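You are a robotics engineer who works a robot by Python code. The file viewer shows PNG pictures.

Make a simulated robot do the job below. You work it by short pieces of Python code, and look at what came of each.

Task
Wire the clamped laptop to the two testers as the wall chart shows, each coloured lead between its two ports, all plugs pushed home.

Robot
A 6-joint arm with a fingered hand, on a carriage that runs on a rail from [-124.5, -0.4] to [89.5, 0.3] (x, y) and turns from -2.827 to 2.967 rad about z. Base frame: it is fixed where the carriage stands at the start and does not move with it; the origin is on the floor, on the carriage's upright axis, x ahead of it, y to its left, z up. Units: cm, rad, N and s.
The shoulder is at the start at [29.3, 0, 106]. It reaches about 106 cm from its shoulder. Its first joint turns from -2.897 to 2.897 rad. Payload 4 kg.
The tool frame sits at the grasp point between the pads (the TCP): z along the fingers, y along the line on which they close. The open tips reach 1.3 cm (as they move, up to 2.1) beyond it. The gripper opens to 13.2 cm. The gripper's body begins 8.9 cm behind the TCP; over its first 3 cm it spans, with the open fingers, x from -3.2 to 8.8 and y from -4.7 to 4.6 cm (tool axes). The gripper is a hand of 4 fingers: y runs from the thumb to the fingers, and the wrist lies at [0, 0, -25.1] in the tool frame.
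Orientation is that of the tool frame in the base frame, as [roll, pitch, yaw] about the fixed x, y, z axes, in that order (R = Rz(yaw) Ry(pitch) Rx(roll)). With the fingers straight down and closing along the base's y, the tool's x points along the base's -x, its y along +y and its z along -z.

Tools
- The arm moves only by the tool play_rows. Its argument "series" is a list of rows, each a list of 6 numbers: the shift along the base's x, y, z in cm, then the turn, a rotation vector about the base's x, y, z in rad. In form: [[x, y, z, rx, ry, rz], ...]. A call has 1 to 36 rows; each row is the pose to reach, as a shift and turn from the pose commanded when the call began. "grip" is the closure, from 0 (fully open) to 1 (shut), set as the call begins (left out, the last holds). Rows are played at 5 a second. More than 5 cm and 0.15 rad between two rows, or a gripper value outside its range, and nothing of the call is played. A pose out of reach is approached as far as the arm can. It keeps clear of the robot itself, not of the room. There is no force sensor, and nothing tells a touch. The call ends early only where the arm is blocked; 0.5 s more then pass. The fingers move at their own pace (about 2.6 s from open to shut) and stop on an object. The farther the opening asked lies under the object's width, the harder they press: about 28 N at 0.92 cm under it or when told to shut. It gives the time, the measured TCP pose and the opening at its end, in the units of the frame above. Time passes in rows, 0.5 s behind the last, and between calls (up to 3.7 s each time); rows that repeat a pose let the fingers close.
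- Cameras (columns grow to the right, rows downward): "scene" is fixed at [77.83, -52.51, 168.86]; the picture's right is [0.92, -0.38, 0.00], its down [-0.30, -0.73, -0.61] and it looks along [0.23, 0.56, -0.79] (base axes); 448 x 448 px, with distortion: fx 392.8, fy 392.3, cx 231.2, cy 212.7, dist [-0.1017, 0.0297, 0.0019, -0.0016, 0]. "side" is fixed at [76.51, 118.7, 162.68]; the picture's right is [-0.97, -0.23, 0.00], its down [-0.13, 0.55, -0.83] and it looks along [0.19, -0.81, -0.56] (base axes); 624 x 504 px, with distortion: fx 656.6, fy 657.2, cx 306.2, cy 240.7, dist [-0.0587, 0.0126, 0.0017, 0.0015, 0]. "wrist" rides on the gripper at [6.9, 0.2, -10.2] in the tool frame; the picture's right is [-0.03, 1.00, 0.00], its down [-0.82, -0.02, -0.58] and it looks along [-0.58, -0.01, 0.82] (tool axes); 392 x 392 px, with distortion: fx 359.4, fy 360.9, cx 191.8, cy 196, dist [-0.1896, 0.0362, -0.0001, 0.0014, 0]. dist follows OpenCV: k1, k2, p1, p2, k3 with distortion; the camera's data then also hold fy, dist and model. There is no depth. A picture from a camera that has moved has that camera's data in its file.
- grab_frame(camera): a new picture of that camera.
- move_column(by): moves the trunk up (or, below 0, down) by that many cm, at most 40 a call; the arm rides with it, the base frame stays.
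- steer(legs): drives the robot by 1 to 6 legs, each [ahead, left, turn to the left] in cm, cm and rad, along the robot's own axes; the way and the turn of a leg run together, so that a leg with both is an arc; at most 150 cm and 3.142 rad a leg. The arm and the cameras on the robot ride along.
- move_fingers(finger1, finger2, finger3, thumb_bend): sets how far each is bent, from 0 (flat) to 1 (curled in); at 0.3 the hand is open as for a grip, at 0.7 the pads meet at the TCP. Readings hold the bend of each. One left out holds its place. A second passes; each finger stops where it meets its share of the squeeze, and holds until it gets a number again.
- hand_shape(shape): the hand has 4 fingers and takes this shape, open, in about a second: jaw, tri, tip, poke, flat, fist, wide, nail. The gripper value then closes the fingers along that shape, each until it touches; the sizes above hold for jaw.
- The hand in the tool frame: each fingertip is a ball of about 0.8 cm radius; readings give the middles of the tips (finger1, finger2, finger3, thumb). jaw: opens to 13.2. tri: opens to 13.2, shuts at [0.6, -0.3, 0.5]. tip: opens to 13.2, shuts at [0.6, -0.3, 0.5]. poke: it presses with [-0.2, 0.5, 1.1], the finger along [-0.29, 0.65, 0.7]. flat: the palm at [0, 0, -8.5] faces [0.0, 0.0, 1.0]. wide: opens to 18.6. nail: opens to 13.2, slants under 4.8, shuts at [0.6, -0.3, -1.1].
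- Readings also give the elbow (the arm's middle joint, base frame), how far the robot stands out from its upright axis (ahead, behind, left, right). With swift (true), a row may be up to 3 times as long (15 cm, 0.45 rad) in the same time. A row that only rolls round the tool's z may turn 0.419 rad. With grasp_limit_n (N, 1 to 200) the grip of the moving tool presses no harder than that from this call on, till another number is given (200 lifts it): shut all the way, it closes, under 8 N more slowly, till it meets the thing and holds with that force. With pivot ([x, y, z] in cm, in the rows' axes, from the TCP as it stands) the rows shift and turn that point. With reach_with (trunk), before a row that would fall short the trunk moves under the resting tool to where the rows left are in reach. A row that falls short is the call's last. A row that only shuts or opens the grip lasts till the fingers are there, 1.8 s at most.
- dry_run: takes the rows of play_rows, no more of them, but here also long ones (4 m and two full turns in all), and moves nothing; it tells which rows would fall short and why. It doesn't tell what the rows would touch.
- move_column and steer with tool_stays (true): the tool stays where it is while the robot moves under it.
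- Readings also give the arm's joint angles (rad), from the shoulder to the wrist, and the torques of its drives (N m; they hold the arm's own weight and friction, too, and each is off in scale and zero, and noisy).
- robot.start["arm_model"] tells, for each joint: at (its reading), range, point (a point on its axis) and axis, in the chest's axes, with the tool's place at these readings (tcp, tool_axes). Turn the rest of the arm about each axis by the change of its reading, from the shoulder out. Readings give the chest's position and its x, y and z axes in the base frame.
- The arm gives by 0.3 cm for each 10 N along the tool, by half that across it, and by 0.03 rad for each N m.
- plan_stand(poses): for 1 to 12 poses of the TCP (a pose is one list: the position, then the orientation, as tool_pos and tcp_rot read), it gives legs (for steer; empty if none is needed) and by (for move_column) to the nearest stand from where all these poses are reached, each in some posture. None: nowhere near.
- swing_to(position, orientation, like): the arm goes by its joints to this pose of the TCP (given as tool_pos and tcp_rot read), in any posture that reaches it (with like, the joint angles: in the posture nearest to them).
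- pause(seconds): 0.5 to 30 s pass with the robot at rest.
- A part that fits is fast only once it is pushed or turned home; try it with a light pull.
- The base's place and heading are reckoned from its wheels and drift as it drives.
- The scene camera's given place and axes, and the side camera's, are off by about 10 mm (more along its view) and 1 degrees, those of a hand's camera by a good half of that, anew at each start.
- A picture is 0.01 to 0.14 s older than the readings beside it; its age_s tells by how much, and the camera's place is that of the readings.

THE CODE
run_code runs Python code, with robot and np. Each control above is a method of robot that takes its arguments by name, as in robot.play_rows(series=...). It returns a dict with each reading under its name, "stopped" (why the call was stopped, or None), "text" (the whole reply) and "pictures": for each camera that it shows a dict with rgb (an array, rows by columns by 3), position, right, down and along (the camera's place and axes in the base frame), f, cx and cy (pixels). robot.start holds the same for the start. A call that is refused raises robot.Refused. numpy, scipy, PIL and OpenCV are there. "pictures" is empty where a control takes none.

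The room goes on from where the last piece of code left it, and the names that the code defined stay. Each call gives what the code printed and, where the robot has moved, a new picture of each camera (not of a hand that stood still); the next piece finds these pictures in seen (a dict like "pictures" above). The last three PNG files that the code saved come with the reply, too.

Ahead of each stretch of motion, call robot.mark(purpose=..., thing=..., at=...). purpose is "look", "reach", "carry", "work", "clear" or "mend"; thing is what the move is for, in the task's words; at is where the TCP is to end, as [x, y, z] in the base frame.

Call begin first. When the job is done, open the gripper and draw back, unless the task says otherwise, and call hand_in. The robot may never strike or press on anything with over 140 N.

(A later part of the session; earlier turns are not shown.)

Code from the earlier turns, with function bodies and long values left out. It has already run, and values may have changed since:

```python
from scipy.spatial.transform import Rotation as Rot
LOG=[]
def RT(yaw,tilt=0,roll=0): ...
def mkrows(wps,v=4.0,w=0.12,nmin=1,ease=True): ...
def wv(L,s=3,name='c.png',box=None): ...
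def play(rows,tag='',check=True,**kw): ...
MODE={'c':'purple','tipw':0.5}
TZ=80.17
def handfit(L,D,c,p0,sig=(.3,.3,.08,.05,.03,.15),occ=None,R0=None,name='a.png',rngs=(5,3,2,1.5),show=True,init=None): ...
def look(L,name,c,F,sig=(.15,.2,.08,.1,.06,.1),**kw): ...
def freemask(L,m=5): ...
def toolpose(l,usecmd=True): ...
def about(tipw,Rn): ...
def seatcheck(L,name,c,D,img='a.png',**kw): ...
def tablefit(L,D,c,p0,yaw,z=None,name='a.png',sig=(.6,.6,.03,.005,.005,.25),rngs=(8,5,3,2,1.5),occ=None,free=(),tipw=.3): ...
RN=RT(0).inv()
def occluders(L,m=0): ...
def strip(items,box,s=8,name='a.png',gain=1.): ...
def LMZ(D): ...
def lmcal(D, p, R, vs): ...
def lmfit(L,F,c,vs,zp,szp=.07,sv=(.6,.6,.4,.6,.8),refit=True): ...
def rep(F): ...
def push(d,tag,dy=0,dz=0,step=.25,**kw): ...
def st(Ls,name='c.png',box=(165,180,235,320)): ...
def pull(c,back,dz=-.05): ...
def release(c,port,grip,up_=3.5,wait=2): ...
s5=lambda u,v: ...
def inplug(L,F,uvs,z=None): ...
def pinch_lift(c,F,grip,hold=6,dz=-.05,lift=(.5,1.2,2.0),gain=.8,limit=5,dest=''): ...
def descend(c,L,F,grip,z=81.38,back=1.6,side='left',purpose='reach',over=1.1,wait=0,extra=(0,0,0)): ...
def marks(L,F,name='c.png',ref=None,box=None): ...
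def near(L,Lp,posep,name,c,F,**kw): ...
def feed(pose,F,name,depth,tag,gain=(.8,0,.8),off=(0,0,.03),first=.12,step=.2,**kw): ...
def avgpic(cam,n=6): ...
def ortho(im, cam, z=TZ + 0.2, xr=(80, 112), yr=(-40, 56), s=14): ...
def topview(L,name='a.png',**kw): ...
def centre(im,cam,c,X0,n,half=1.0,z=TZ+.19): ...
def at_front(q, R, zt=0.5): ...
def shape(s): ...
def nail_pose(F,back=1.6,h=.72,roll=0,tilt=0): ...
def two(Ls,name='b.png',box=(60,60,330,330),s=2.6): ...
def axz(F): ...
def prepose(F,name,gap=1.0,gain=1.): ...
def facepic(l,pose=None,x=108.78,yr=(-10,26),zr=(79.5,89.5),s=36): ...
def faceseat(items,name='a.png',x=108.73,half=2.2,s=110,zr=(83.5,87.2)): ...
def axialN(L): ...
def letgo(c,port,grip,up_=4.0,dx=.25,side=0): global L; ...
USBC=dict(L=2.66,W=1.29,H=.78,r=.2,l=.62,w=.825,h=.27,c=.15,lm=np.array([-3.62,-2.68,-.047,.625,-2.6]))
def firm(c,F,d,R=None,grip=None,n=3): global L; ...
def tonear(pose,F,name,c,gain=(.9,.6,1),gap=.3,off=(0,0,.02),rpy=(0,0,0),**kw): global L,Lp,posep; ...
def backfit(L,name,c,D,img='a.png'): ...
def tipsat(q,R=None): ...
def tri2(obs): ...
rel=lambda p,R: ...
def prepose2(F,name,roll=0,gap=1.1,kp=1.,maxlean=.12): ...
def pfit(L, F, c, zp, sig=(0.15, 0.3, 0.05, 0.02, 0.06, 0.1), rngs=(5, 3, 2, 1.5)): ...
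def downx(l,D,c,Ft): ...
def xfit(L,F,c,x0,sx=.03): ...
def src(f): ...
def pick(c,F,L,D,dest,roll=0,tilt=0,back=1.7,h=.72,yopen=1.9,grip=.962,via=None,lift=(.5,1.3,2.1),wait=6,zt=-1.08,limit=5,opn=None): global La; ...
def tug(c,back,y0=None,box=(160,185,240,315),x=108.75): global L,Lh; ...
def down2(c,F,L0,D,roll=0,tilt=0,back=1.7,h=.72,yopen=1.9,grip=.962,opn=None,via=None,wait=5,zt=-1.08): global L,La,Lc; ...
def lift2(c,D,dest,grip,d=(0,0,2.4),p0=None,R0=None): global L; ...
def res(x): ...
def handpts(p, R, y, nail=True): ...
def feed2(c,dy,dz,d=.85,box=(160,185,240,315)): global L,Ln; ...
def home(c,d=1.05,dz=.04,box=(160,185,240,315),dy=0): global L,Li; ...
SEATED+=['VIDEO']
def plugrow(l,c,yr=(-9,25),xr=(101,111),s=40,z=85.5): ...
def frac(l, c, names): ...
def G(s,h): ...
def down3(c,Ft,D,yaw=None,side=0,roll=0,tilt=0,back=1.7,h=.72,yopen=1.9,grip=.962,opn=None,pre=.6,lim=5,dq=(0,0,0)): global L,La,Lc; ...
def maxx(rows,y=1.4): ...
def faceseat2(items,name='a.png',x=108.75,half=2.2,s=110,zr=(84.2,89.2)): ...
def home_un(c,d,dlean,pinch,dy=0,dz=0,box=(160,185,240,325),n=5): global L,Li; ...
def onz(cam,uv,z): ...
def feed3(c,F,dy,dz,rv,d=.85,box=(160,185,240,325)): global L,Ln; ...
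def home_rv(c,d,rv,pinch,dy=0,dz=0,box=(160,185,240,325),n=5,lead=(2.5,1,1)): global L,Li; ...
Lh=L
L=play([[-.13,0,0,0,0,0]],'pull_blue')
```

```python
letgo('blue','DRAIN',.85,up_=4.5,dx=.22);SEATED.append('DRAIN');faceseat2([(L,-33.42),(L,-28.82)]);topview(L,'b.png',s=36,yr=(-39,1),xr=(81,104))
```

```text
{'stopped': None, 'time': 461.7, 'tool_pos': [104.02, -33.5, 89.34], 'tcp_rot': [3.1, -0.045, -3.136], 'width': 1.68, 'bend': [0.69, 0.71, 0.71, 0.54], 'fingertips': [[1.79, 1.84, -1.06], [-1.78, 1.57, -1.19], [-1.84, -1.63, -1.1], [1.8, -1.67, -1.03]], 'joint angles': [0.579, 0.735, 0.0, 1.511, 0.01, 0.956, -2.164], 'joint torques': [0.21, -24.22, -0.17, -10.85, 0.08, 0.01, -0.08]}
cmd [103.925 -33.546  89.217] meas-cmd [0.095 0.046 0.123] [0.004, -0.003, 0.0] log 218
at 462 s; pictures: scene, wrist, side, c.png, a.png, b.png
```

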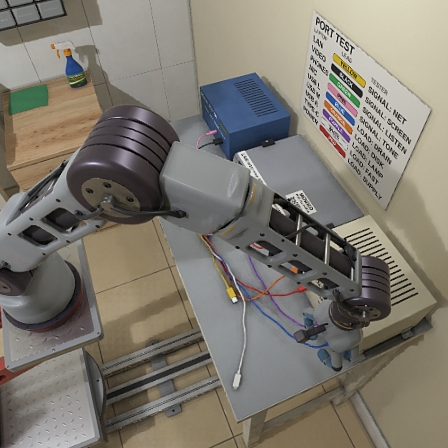

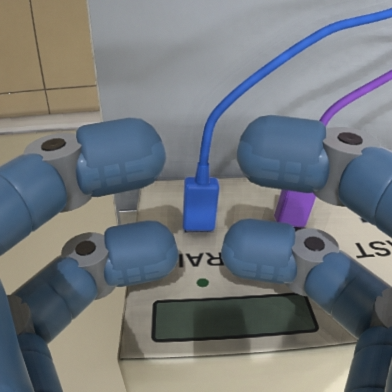

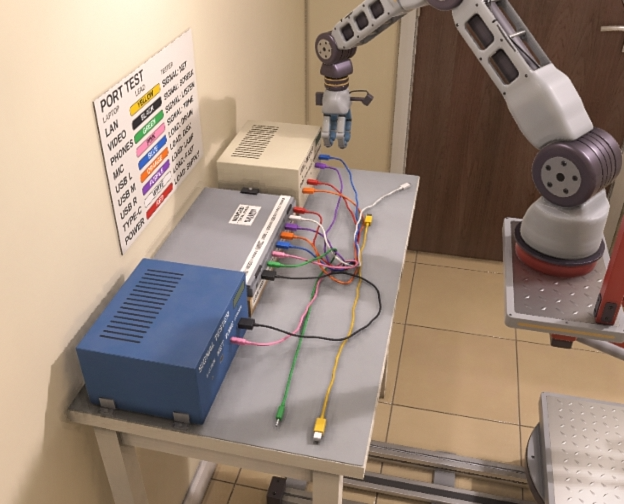

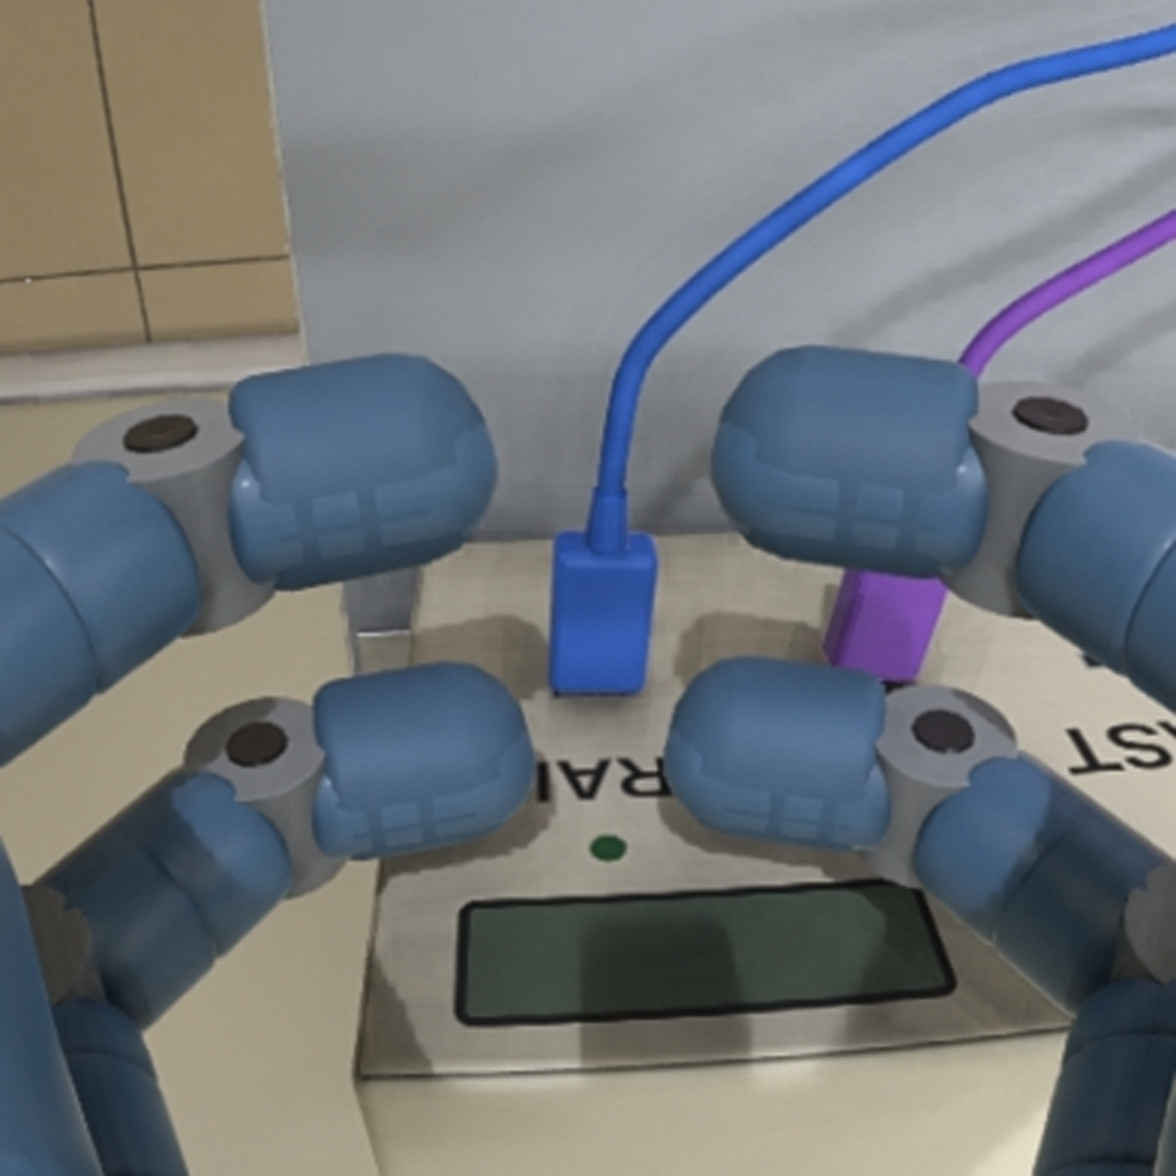

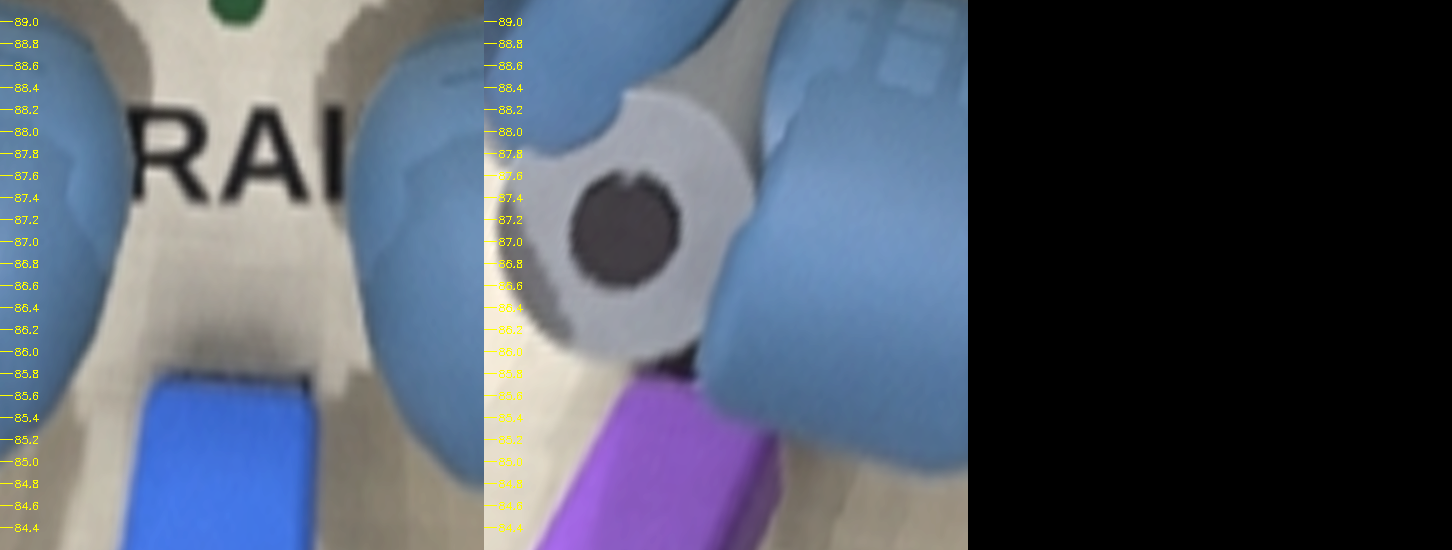

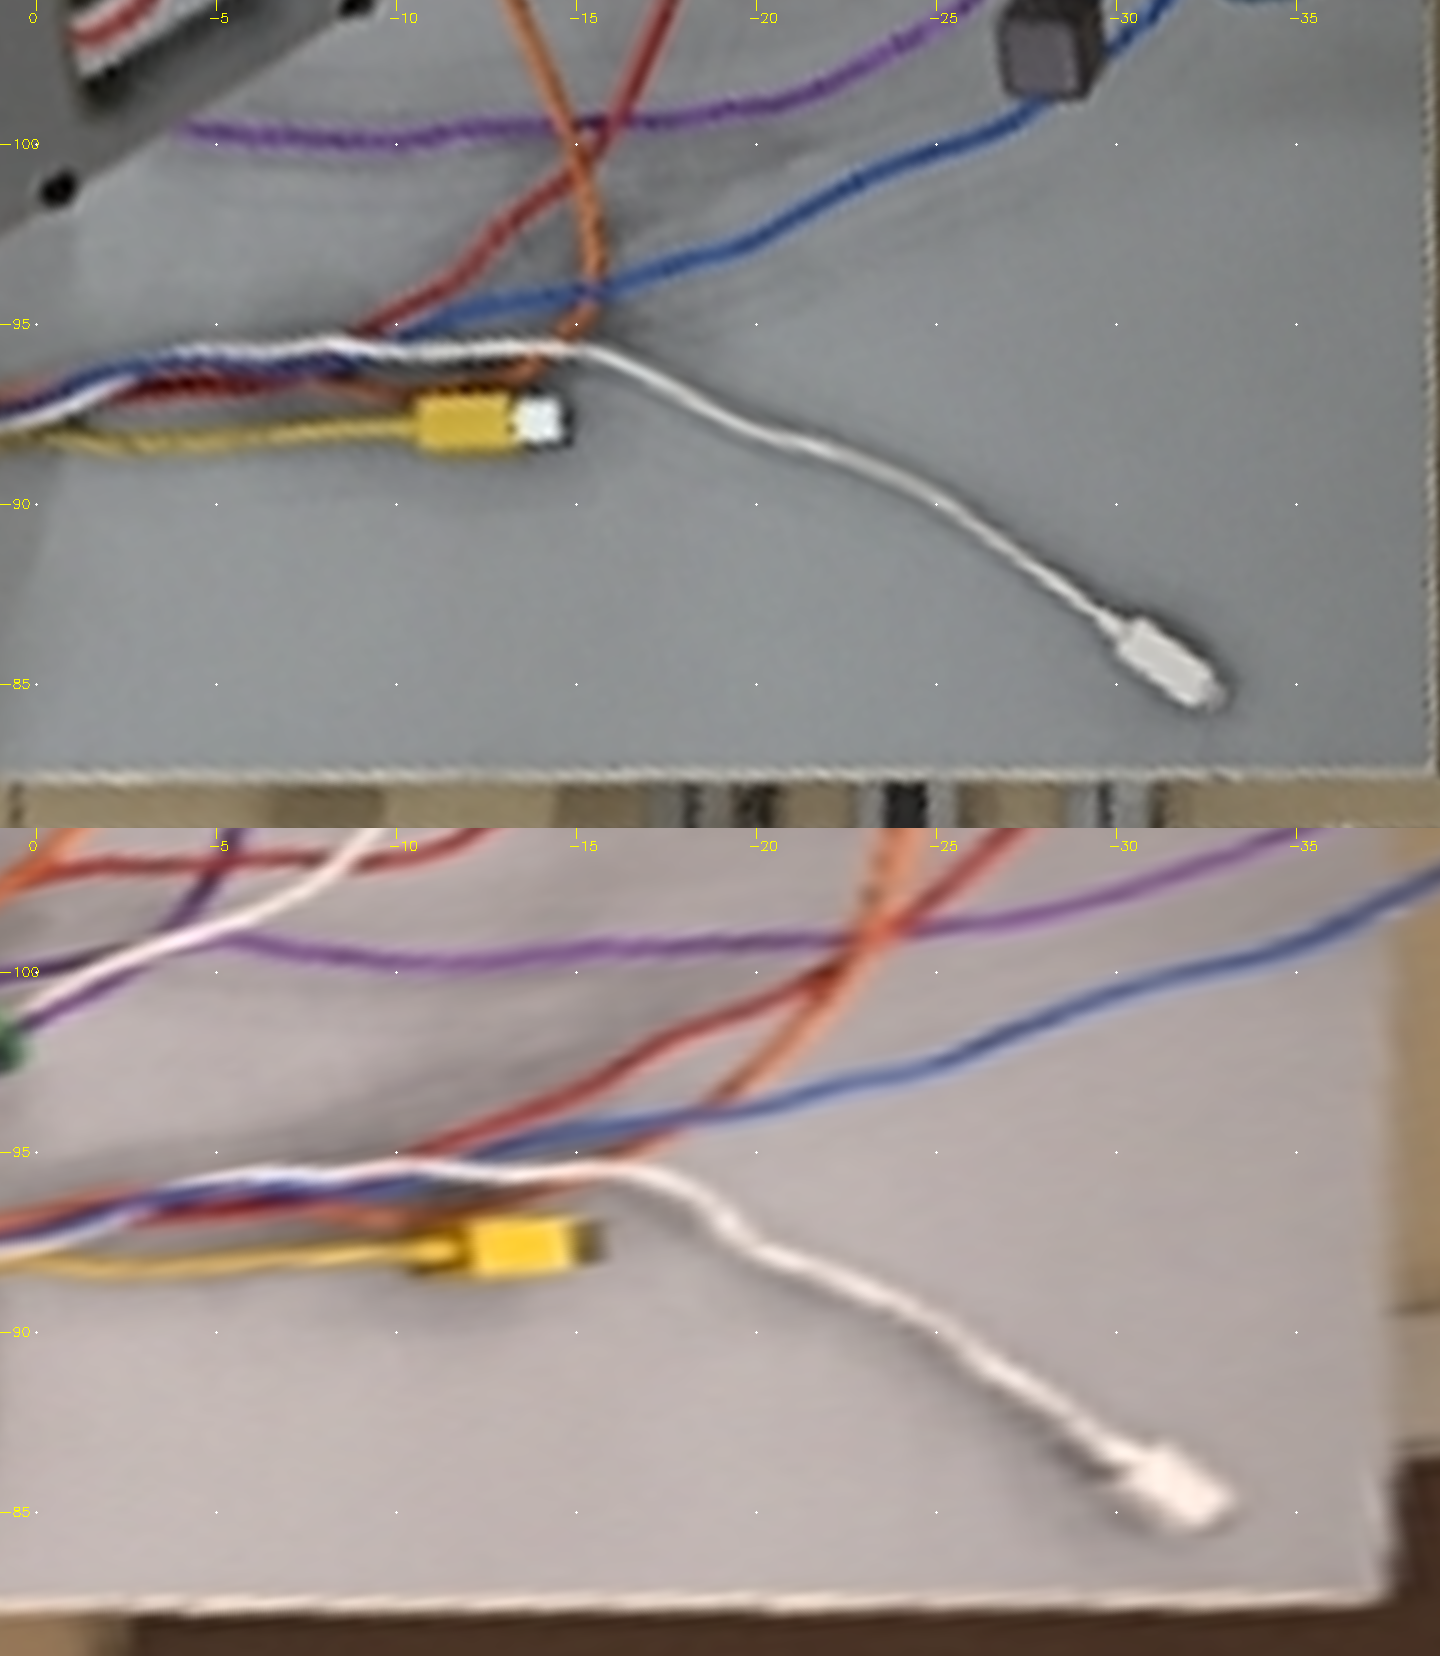

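```python
yaw=-2.25;R=RT(yaw,0,0);g=at_front([85.85,-31.1,TZ+3.5],R,-1.08)
wps=[([100,-32.8,89.6],RT(-.4)),([91,-30.6,87.5],RT(-1.55)),(g+[.3,0,1.3],RT(yaw+.08)),(g,R)]
rows=mkrows(wps,v=3,w=.14);print(maxx(rows,1.8),g,USBC)
robot.mark(purpose='reach',thing='white lead, free plug',at=(g+[0,0,-2.7]).tolist())
L=play(rows,'hover_white2',grip=.835)
Ft=tablefit(L,USBC,'white',[84.8,-32.35],yaw,sig=(.6,.6,.1,.3,.03,.25));wv(L)
```

```text
[105.5 104.8 103.9 103.1 102.3 101.4 100.6  99.6  98.7  99.2  98.2  97.2  96.1  95.5  94.7  93.9  93.1  92.5  92.3] [ 86.981 -29.699  82.59 ] {'L': 2.66, 'W': 1.29, 'H': 0.78, 'r': 0.2, 'l': 0.62, 'w': 0.825, 'h': 0.27, 'c': 0.15, 'lm': array([-3.62 , -2.68 , -0.047,  0.625, -2.6  ])}
{'stopped': None, 'time': 466.0, 'tool_pos': [86.88, -29.54, 82.54], 'tcp_rot': [3.14, 0.005, 0.897], 'width': 2.1, 'bend': [0.69, 0.69, 0.69, 0.54], 'fingertips': [[1.84, 1.89, -1.11], [-1.71, 1.87, -1.11], [-1.78, -1.88, -1.13], [1.84, -1.81, -1.04]], 'joint angles': [0.705, 0.555, 0.0, 2.138, -0.009, 0.447, -0.023], 'joint torques': [-0.54, -18.43, -0.31, -7.33, -0.04, -0.13, -0.07]}
cmd [ 86.981 -29.699  82.59 ] meas-cmd [-0.101  0.159 -0.05 ] [-0.005, 0.002, 0.005] log 219
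{'L': 2.66, 'W': 1.29, 'H': 0.78, 'r': 0.2, 'l': 0.62, 'w': 0.825, 'h': 0.27, 'c': 0.15} p [ 84.904 -32.424  80.504] rpy [ 0.001 -0.012 -2.207] sd [0.054 0.012 0.063 0.039 0.025 0.006] rms 0.16
at 466 s; pictures: scene, wrist, side, a.png, c.png
```

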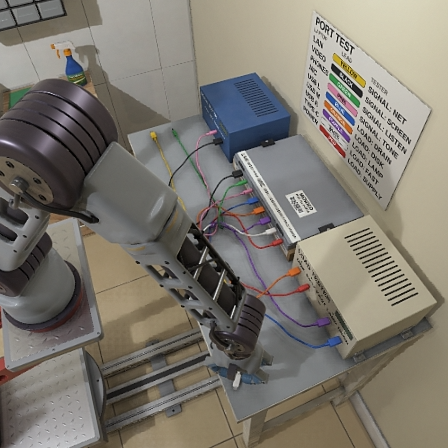

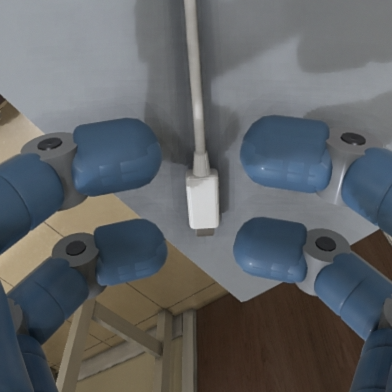

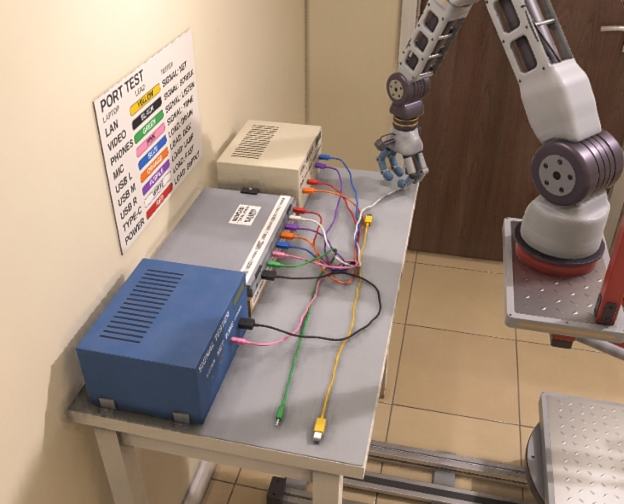

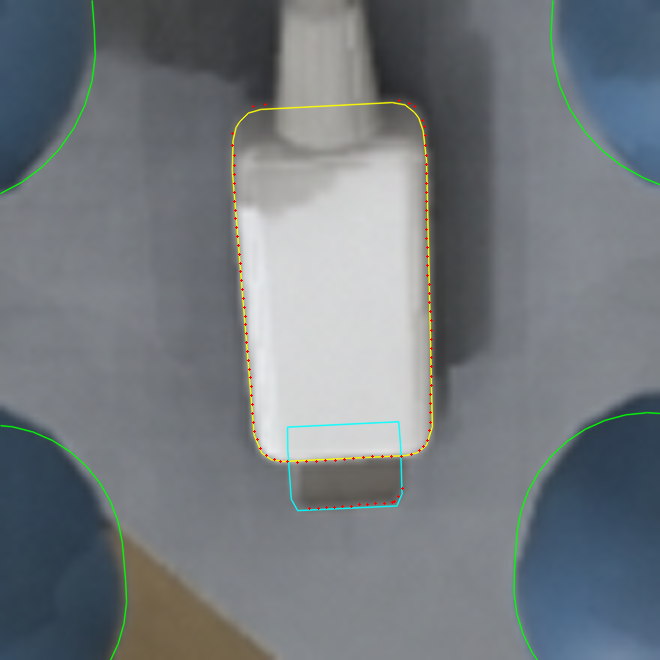

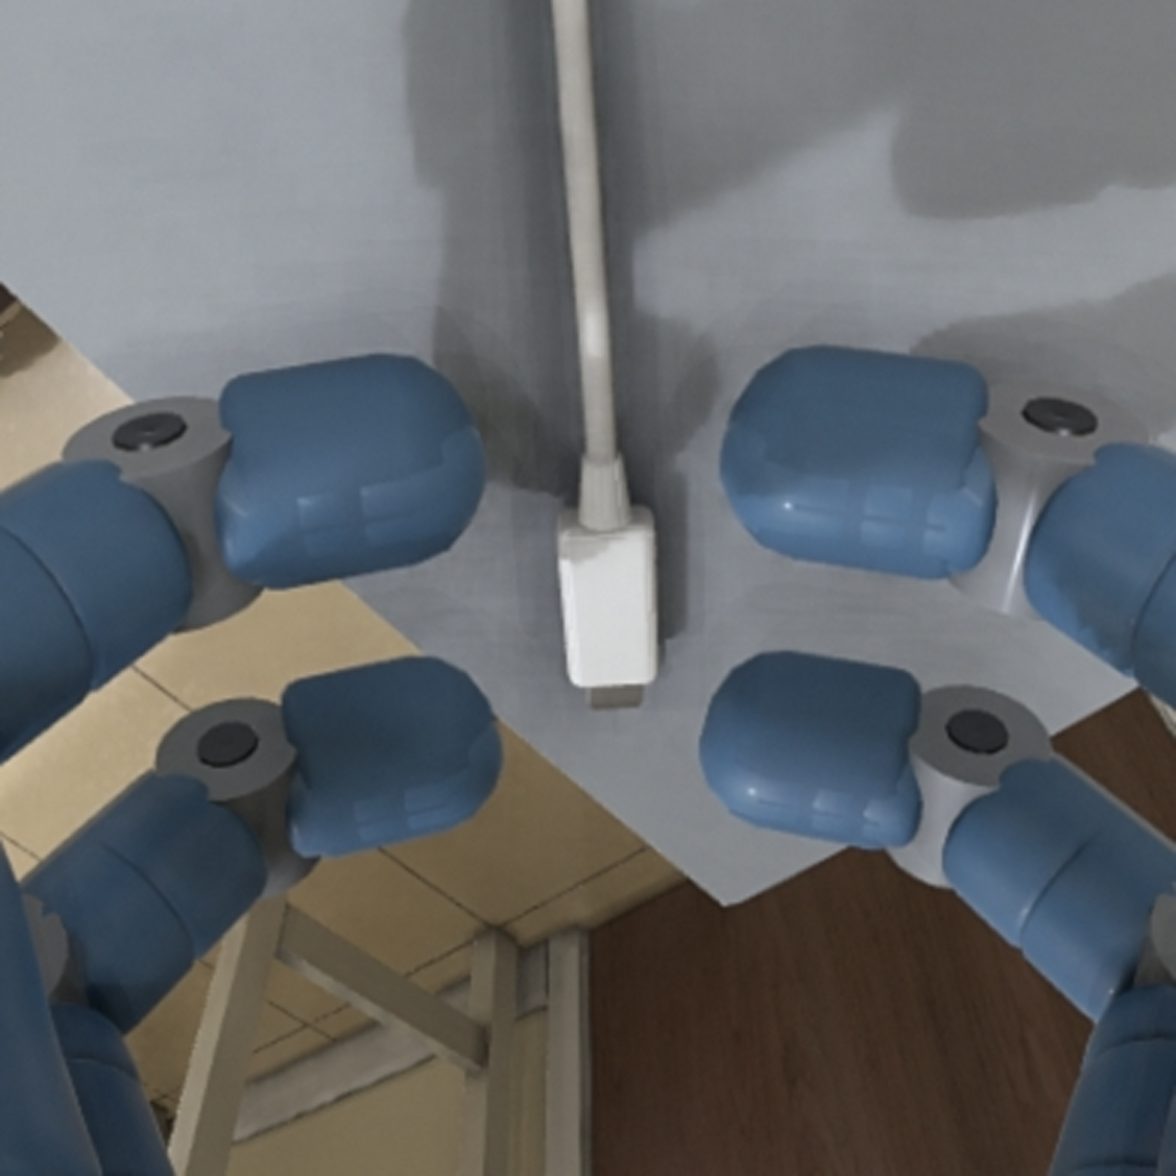

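```python
Ft=tablefit(L,USBC,'white',Ft['p'][:2],Ft['yaw'])
F=down3('white',Ft,USBC,h=.70,back=1.75,grip=.98)
```

```text
{'L': 2.66, 'W': 1.29, 'H': 0.78, 'r': 0.2, 'l': 0.62, 'w': 0.825, 'h': 0.27, 'c': 0.15} p [ 84.934 -32.385  80.557] rpy [-0.    -0.001 -2.206] sd [0.026 0.01  0.028 0.005 0.005 0.007] rms 0.18
{'stopped': None, 'time': 467.5, 'tool_pos': [87.06, -29.56, 79.77], 'tcp_rot': [-3.141, 0.004, 0.934], 'width': 2.1, 'bend': [0.69, 0.69, 0.69, 0.54], 'fingertips': [[1.84, 1.89, -1.11], [-1.71, 1.87, -1.11], [-1.78, -1.88, -1.13], [1.84, -1.81, -1.04]], 'joint angles': [0.703, 0.618, 0.0, 2.136, -0.01, 0.386, -0.058], 'joint torques': [-0.14, -19.07, -0.02, -6.05, 0.01, -0.12, 0.0]}
cmd [ 87.08  -29.596  79.76 ] meas-cmd [-0.02   0.036  0.01 ] [-0.003, 0.003, -0.001] log 220
{'stopped': None, 'time': 472.9, 'tool_pos': [87.06, -29.56, 79.79], 'tcp_rot': [3.14, 0.004, 0.934], 'width': 0.83, 'bend': [0.75, 0.72, 0.73, 0.58], 'fingertips': [[1.77, 0.8, -1.45], [-1.82, 1.3, -1.13], [-1.83, -1.19, -1.08], [1.78, -1.18, -1.24]], 'joint angles': [0.703, 0.618, 0.0, 2.138, -0.01, 0.386, -0.058], 'joint torques': [0.09, -19.02, -0.47, -6.75, 0.02, -0.01, 0.0]}
cmd [ 87.08  -29.596  79.74 ] meas-cmd [-0.02   0.036  0.05 ] [-0.004, 0.001, -0.001] log 221
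in hand p [-3.565  0.032 -0.845] rpy(level hand) [-0.037 -0.015  0.006] sd [0.058 0.011 0.046 0.028 0.018 0.007] rms 0.19
axis z -0.8191796701594445
at 473 s; pictures: scene, wrist, side, b.png, a.png
```

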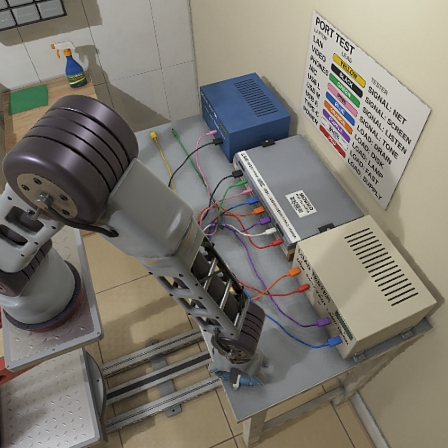

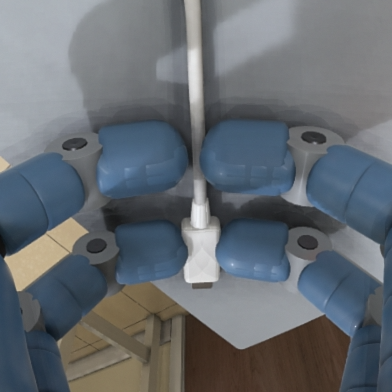

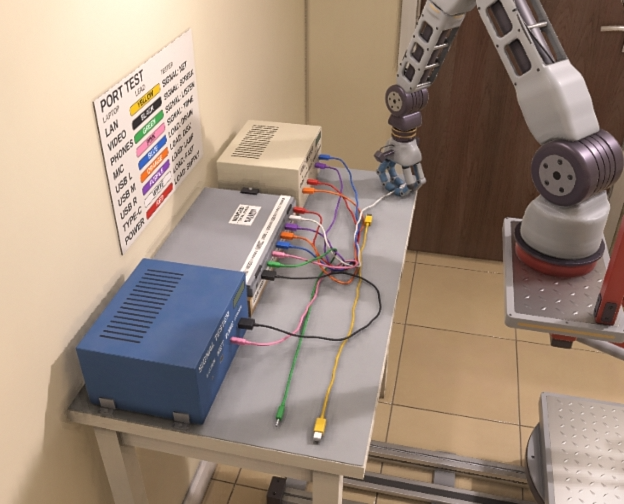

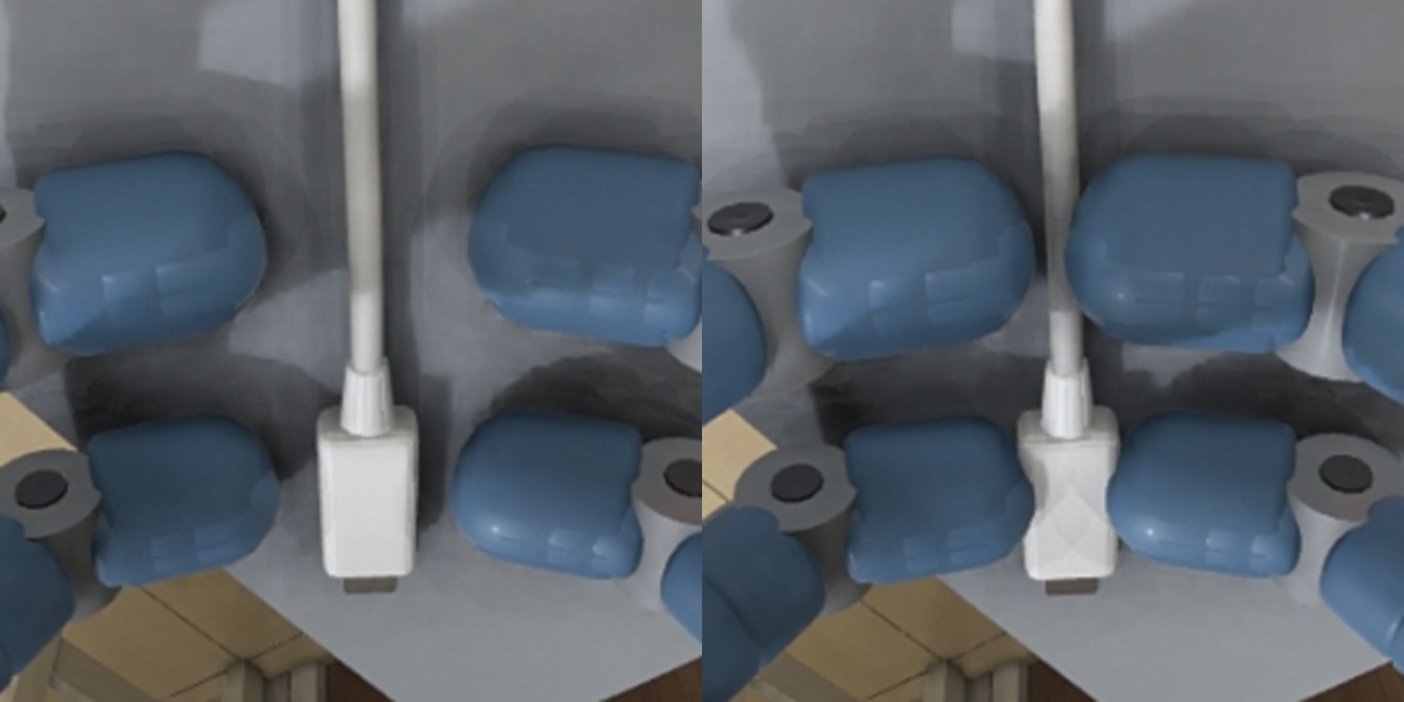

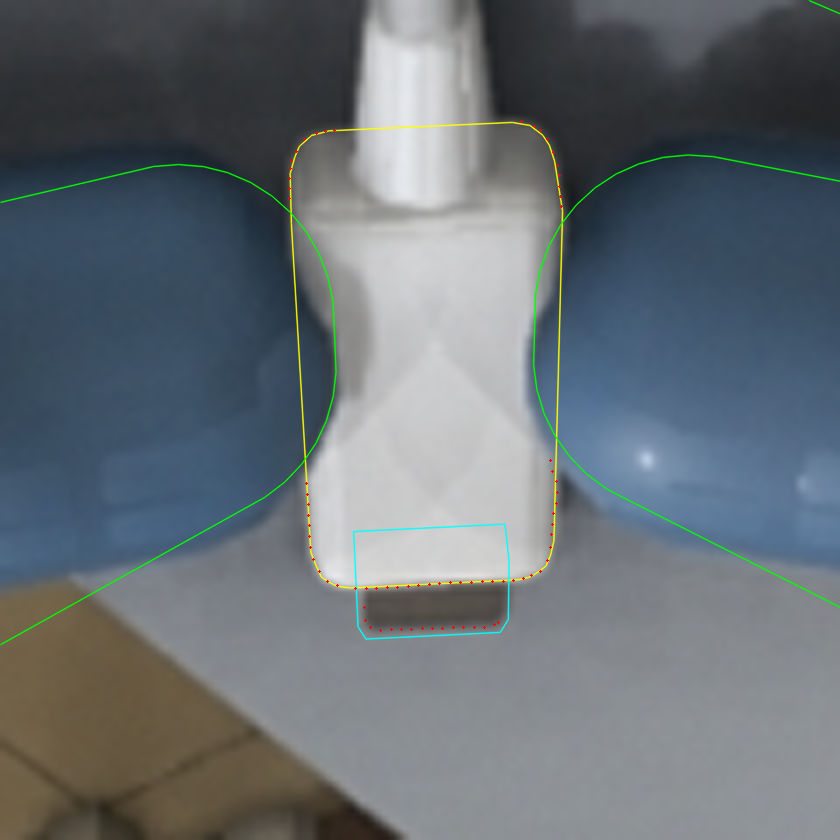

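```python
F=lift2('white',USBC,'FAST',.98,d=(.6,.4,2.6),p0=[-3.56,0.03,-.72],R0=F['R']);marks(L,F,ref=LOG[81])
```

```text
{'stopped': None, 'time': 474.4, 'tool_pos': [87.55, -29.24, 82.41], 'tcp_rot': [3.14, 0.004, 0.936], 'width': 0.28, 'bend': [0.76, 0.72, 0.72, 0.87], 'fingertips': [[1.7, 0.65, -1.33], [-1.77, 1.25, -1.02], [-1.77, -1.19, -0.98], [1.78, -0.76, -1.21]], 'joint angles': [0.688, 0.562, 0.0, 2.133, -0.01, 0.445, -0.042], 'joint torques': [-0.26, -17.95, -0.2, -7.57, 0.14, 0.01, -0.04]}
cmd [ 87.68  -29.196  82.34 ] meas-cmd [-0.13  -0.044  0.07 ] [-0.004, 0.001, 0.001] log 222
in hand p [-3.556  0.028 -0.615] rpy(level hand) [-0.045  0.067  0.025] sd [0.056 0.014 0.051 0.032 0.019 0.012] rms 0.19
axis z -0.7322289452005916
model marks [204.202 228.064 277.932 283.82  215.669]
at 475 s; pictures: scene, wrist, side, b.png, a.png, c.png
```

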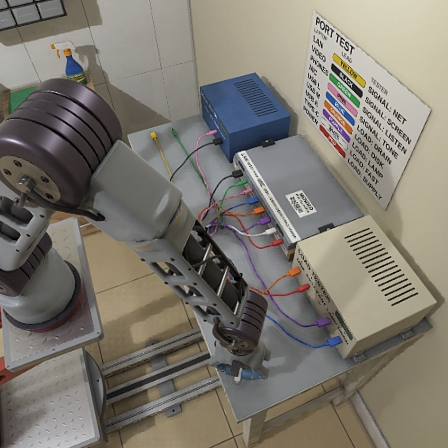

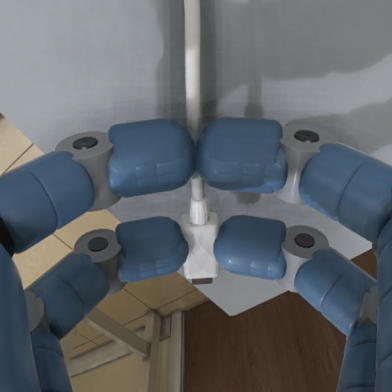

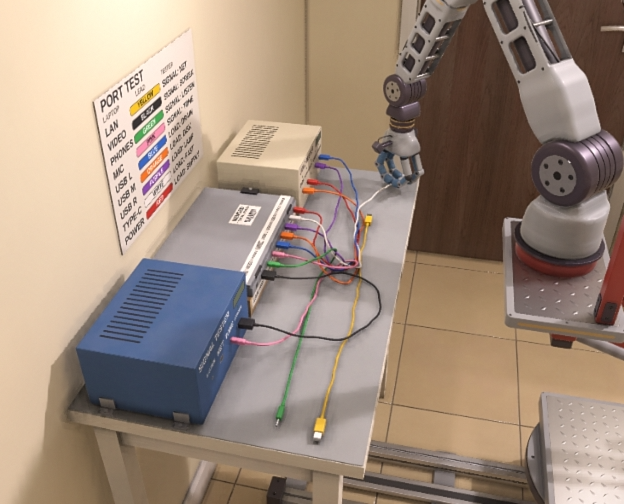

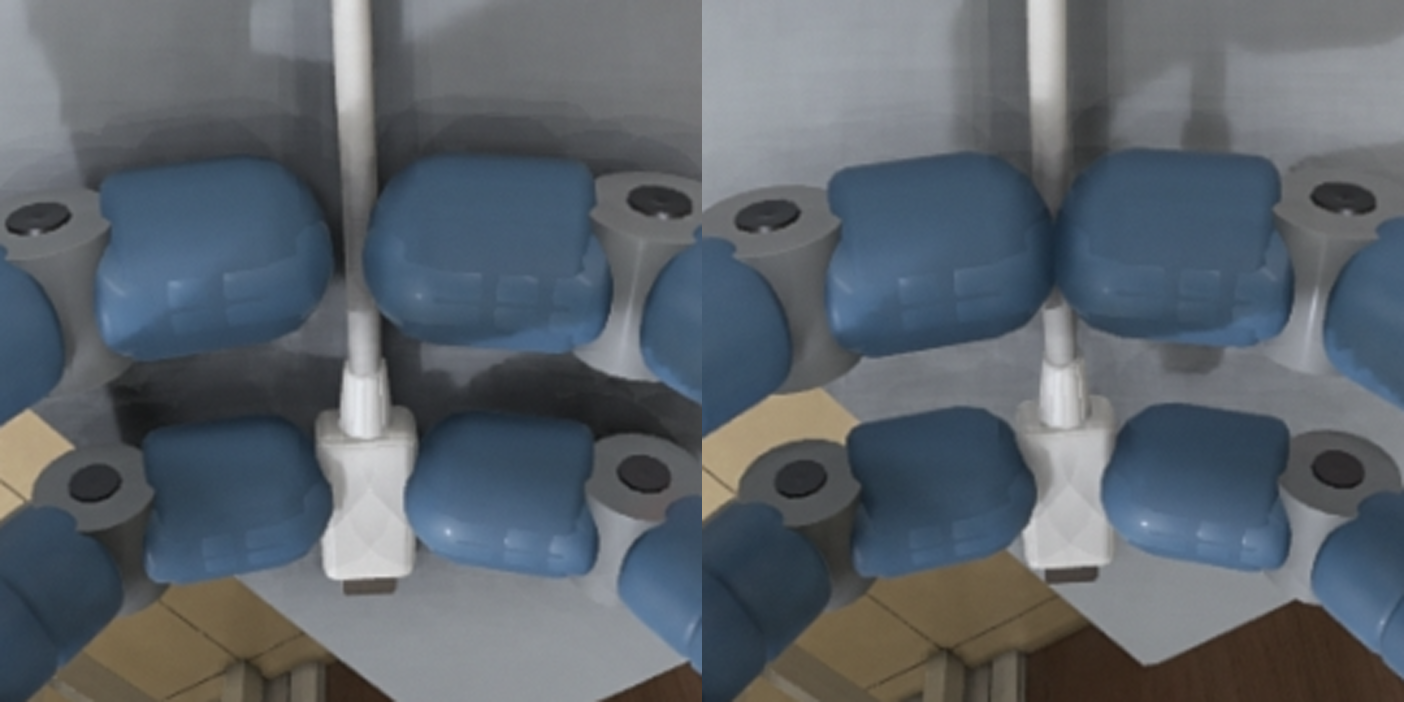

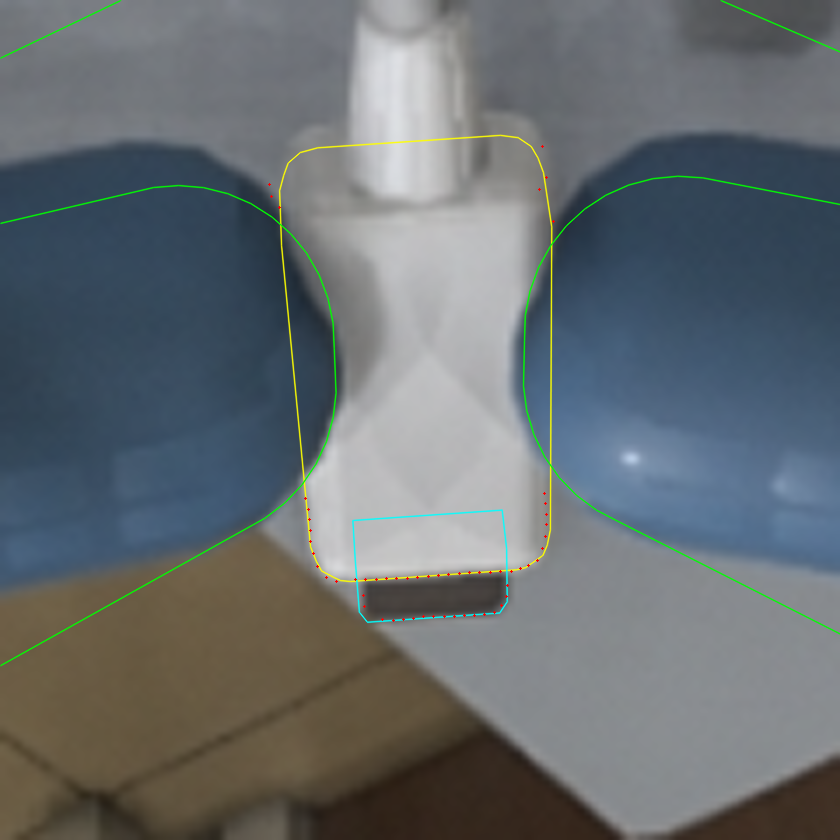

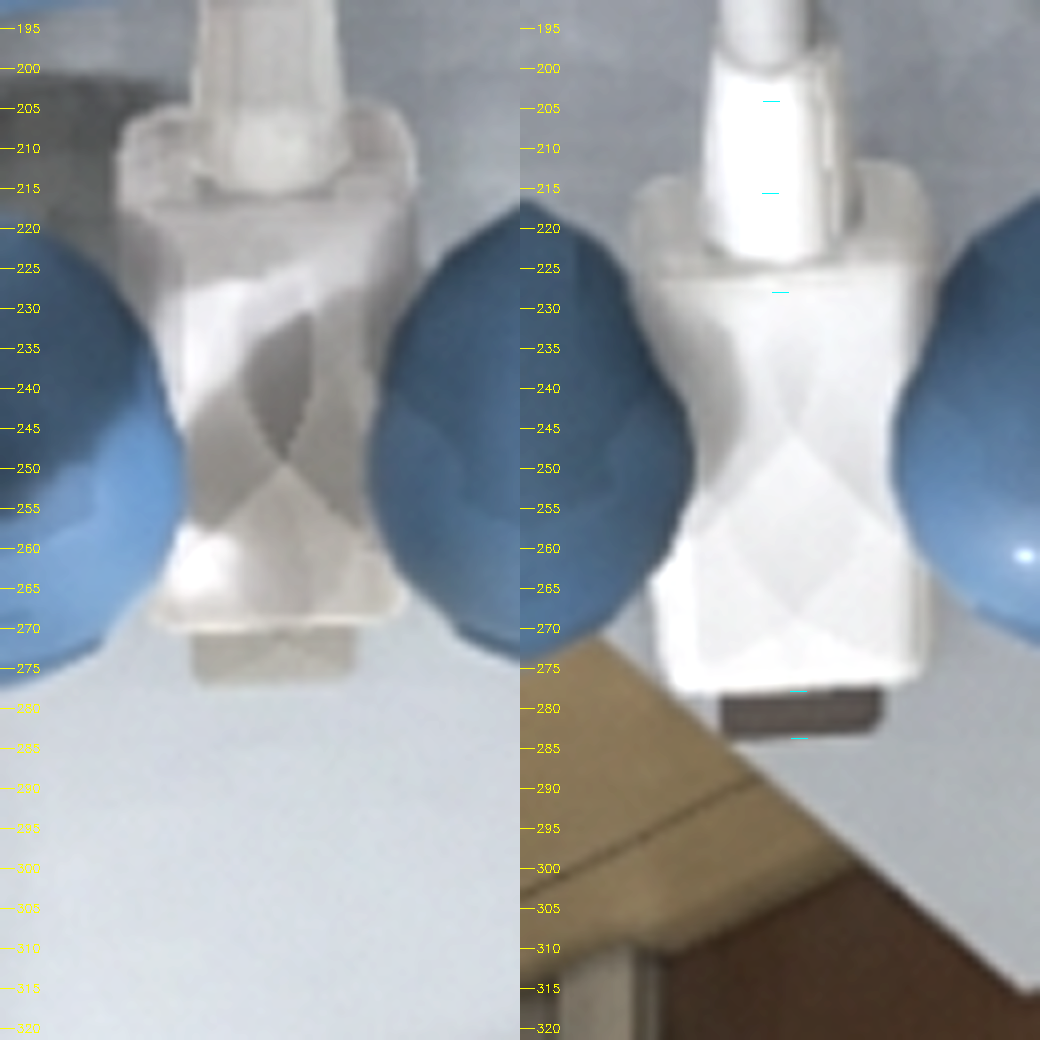

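```python
MODE['tipw']=.3
F=handfit(L,USBC,'white',[-3.56,.03,-.7],sig=(.06,.2,.06,.1,.015,.1),occ=occluders(L),R0=RN*Rot.from_euler('xyz',[-.04,0.0,.02]),show=False)
p1,R1=prepose2(F,'FAST',roll=.01,gap=1.2,maxlean=.03);R1=Rot.from_euler('y',.02)*R1
wps=[([91.5,-28,86.5],RT(-1.75)),([97,-26,89],RT(-.95)),([101.3,-24.5,88],RT(-.15)),(p1+[-.3,0,1.0],R1),(p1+[0,0,.08],R1)]
rows=mkrows(wps,v=2.5,w=.135);print(maxx(rows),p1)
L=play(rows,'pre_white2');MODE['tipw']=.15
pose,F=look(L,'FAST','white',F,skip=SEATED);marks(L,F,ref=LOG[222])
```

```text
in hand p [-3.526  0.027 -0.666] rpy(level hand) [-0.052  0.002  0.021] sd [0.044 0.015 0.039 0.032 0.014 0.014] rms 0.26
[ 93.3  94.2  95.4  96.4  97.3  98.2  99.3 100.2  99.6 100.4 101.1 101.7 102.  103.1 103.3 103.6 104.2 105.1 105.4] [103.405 -24.166  84.618]
{'stopped': None, 'time': 478.9, 'tool_pos': [103.44, -24.11, 84.76], 'tcp_rot': [3.131, -0.019, 3.122], 'width': 0.36, 'bend': [0.74, 0.73, 0.72, 0.6], 'fingertips': [[1.76, 0.94, -1.06], [-1.77, 1.25, -1.02], [-1.77, -1.19, -0.98], [1.78, -0.93, -1.12]], 'joint angles': [0.443, 0.688, 0.0, 1.759, 0.002, 0.716, -1.995], 'joint torques': [0.07, -22.24, 0.0, -9.46, 0.09, -0.13, 0.05]}
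cmd [103.405 -24.166  84.698] meas-cmd [0.035 0.056 0.062] [0.001, 0.0, 0.001] log 223
in hand p [-3.598 -0.019 -0.667] rpy(level hand) [-0.054 -0.046 -0.001] sd [0.057 0.011 0.045 0.028 0.02  0.007] rms 0.16
port fit: tool [103.303 -24.12   84.65 ] shift [-0.077 -0.047 -0.105] sd [0.075 0.014 0.06 ] rot [ 0.  0. -0.] dsize [ 0.002 -0.003] n 22 rms 0.20
tip - port [-1.219 -0.011  0.005] plug rpy [-0.044 -0.027 -0.021] body front - face -1.84
model marks [197.67  223.098 278.991 286.79  213.041]
at 479 s; pictures: scene, wrist, side, a.png, b.png, c.png
```

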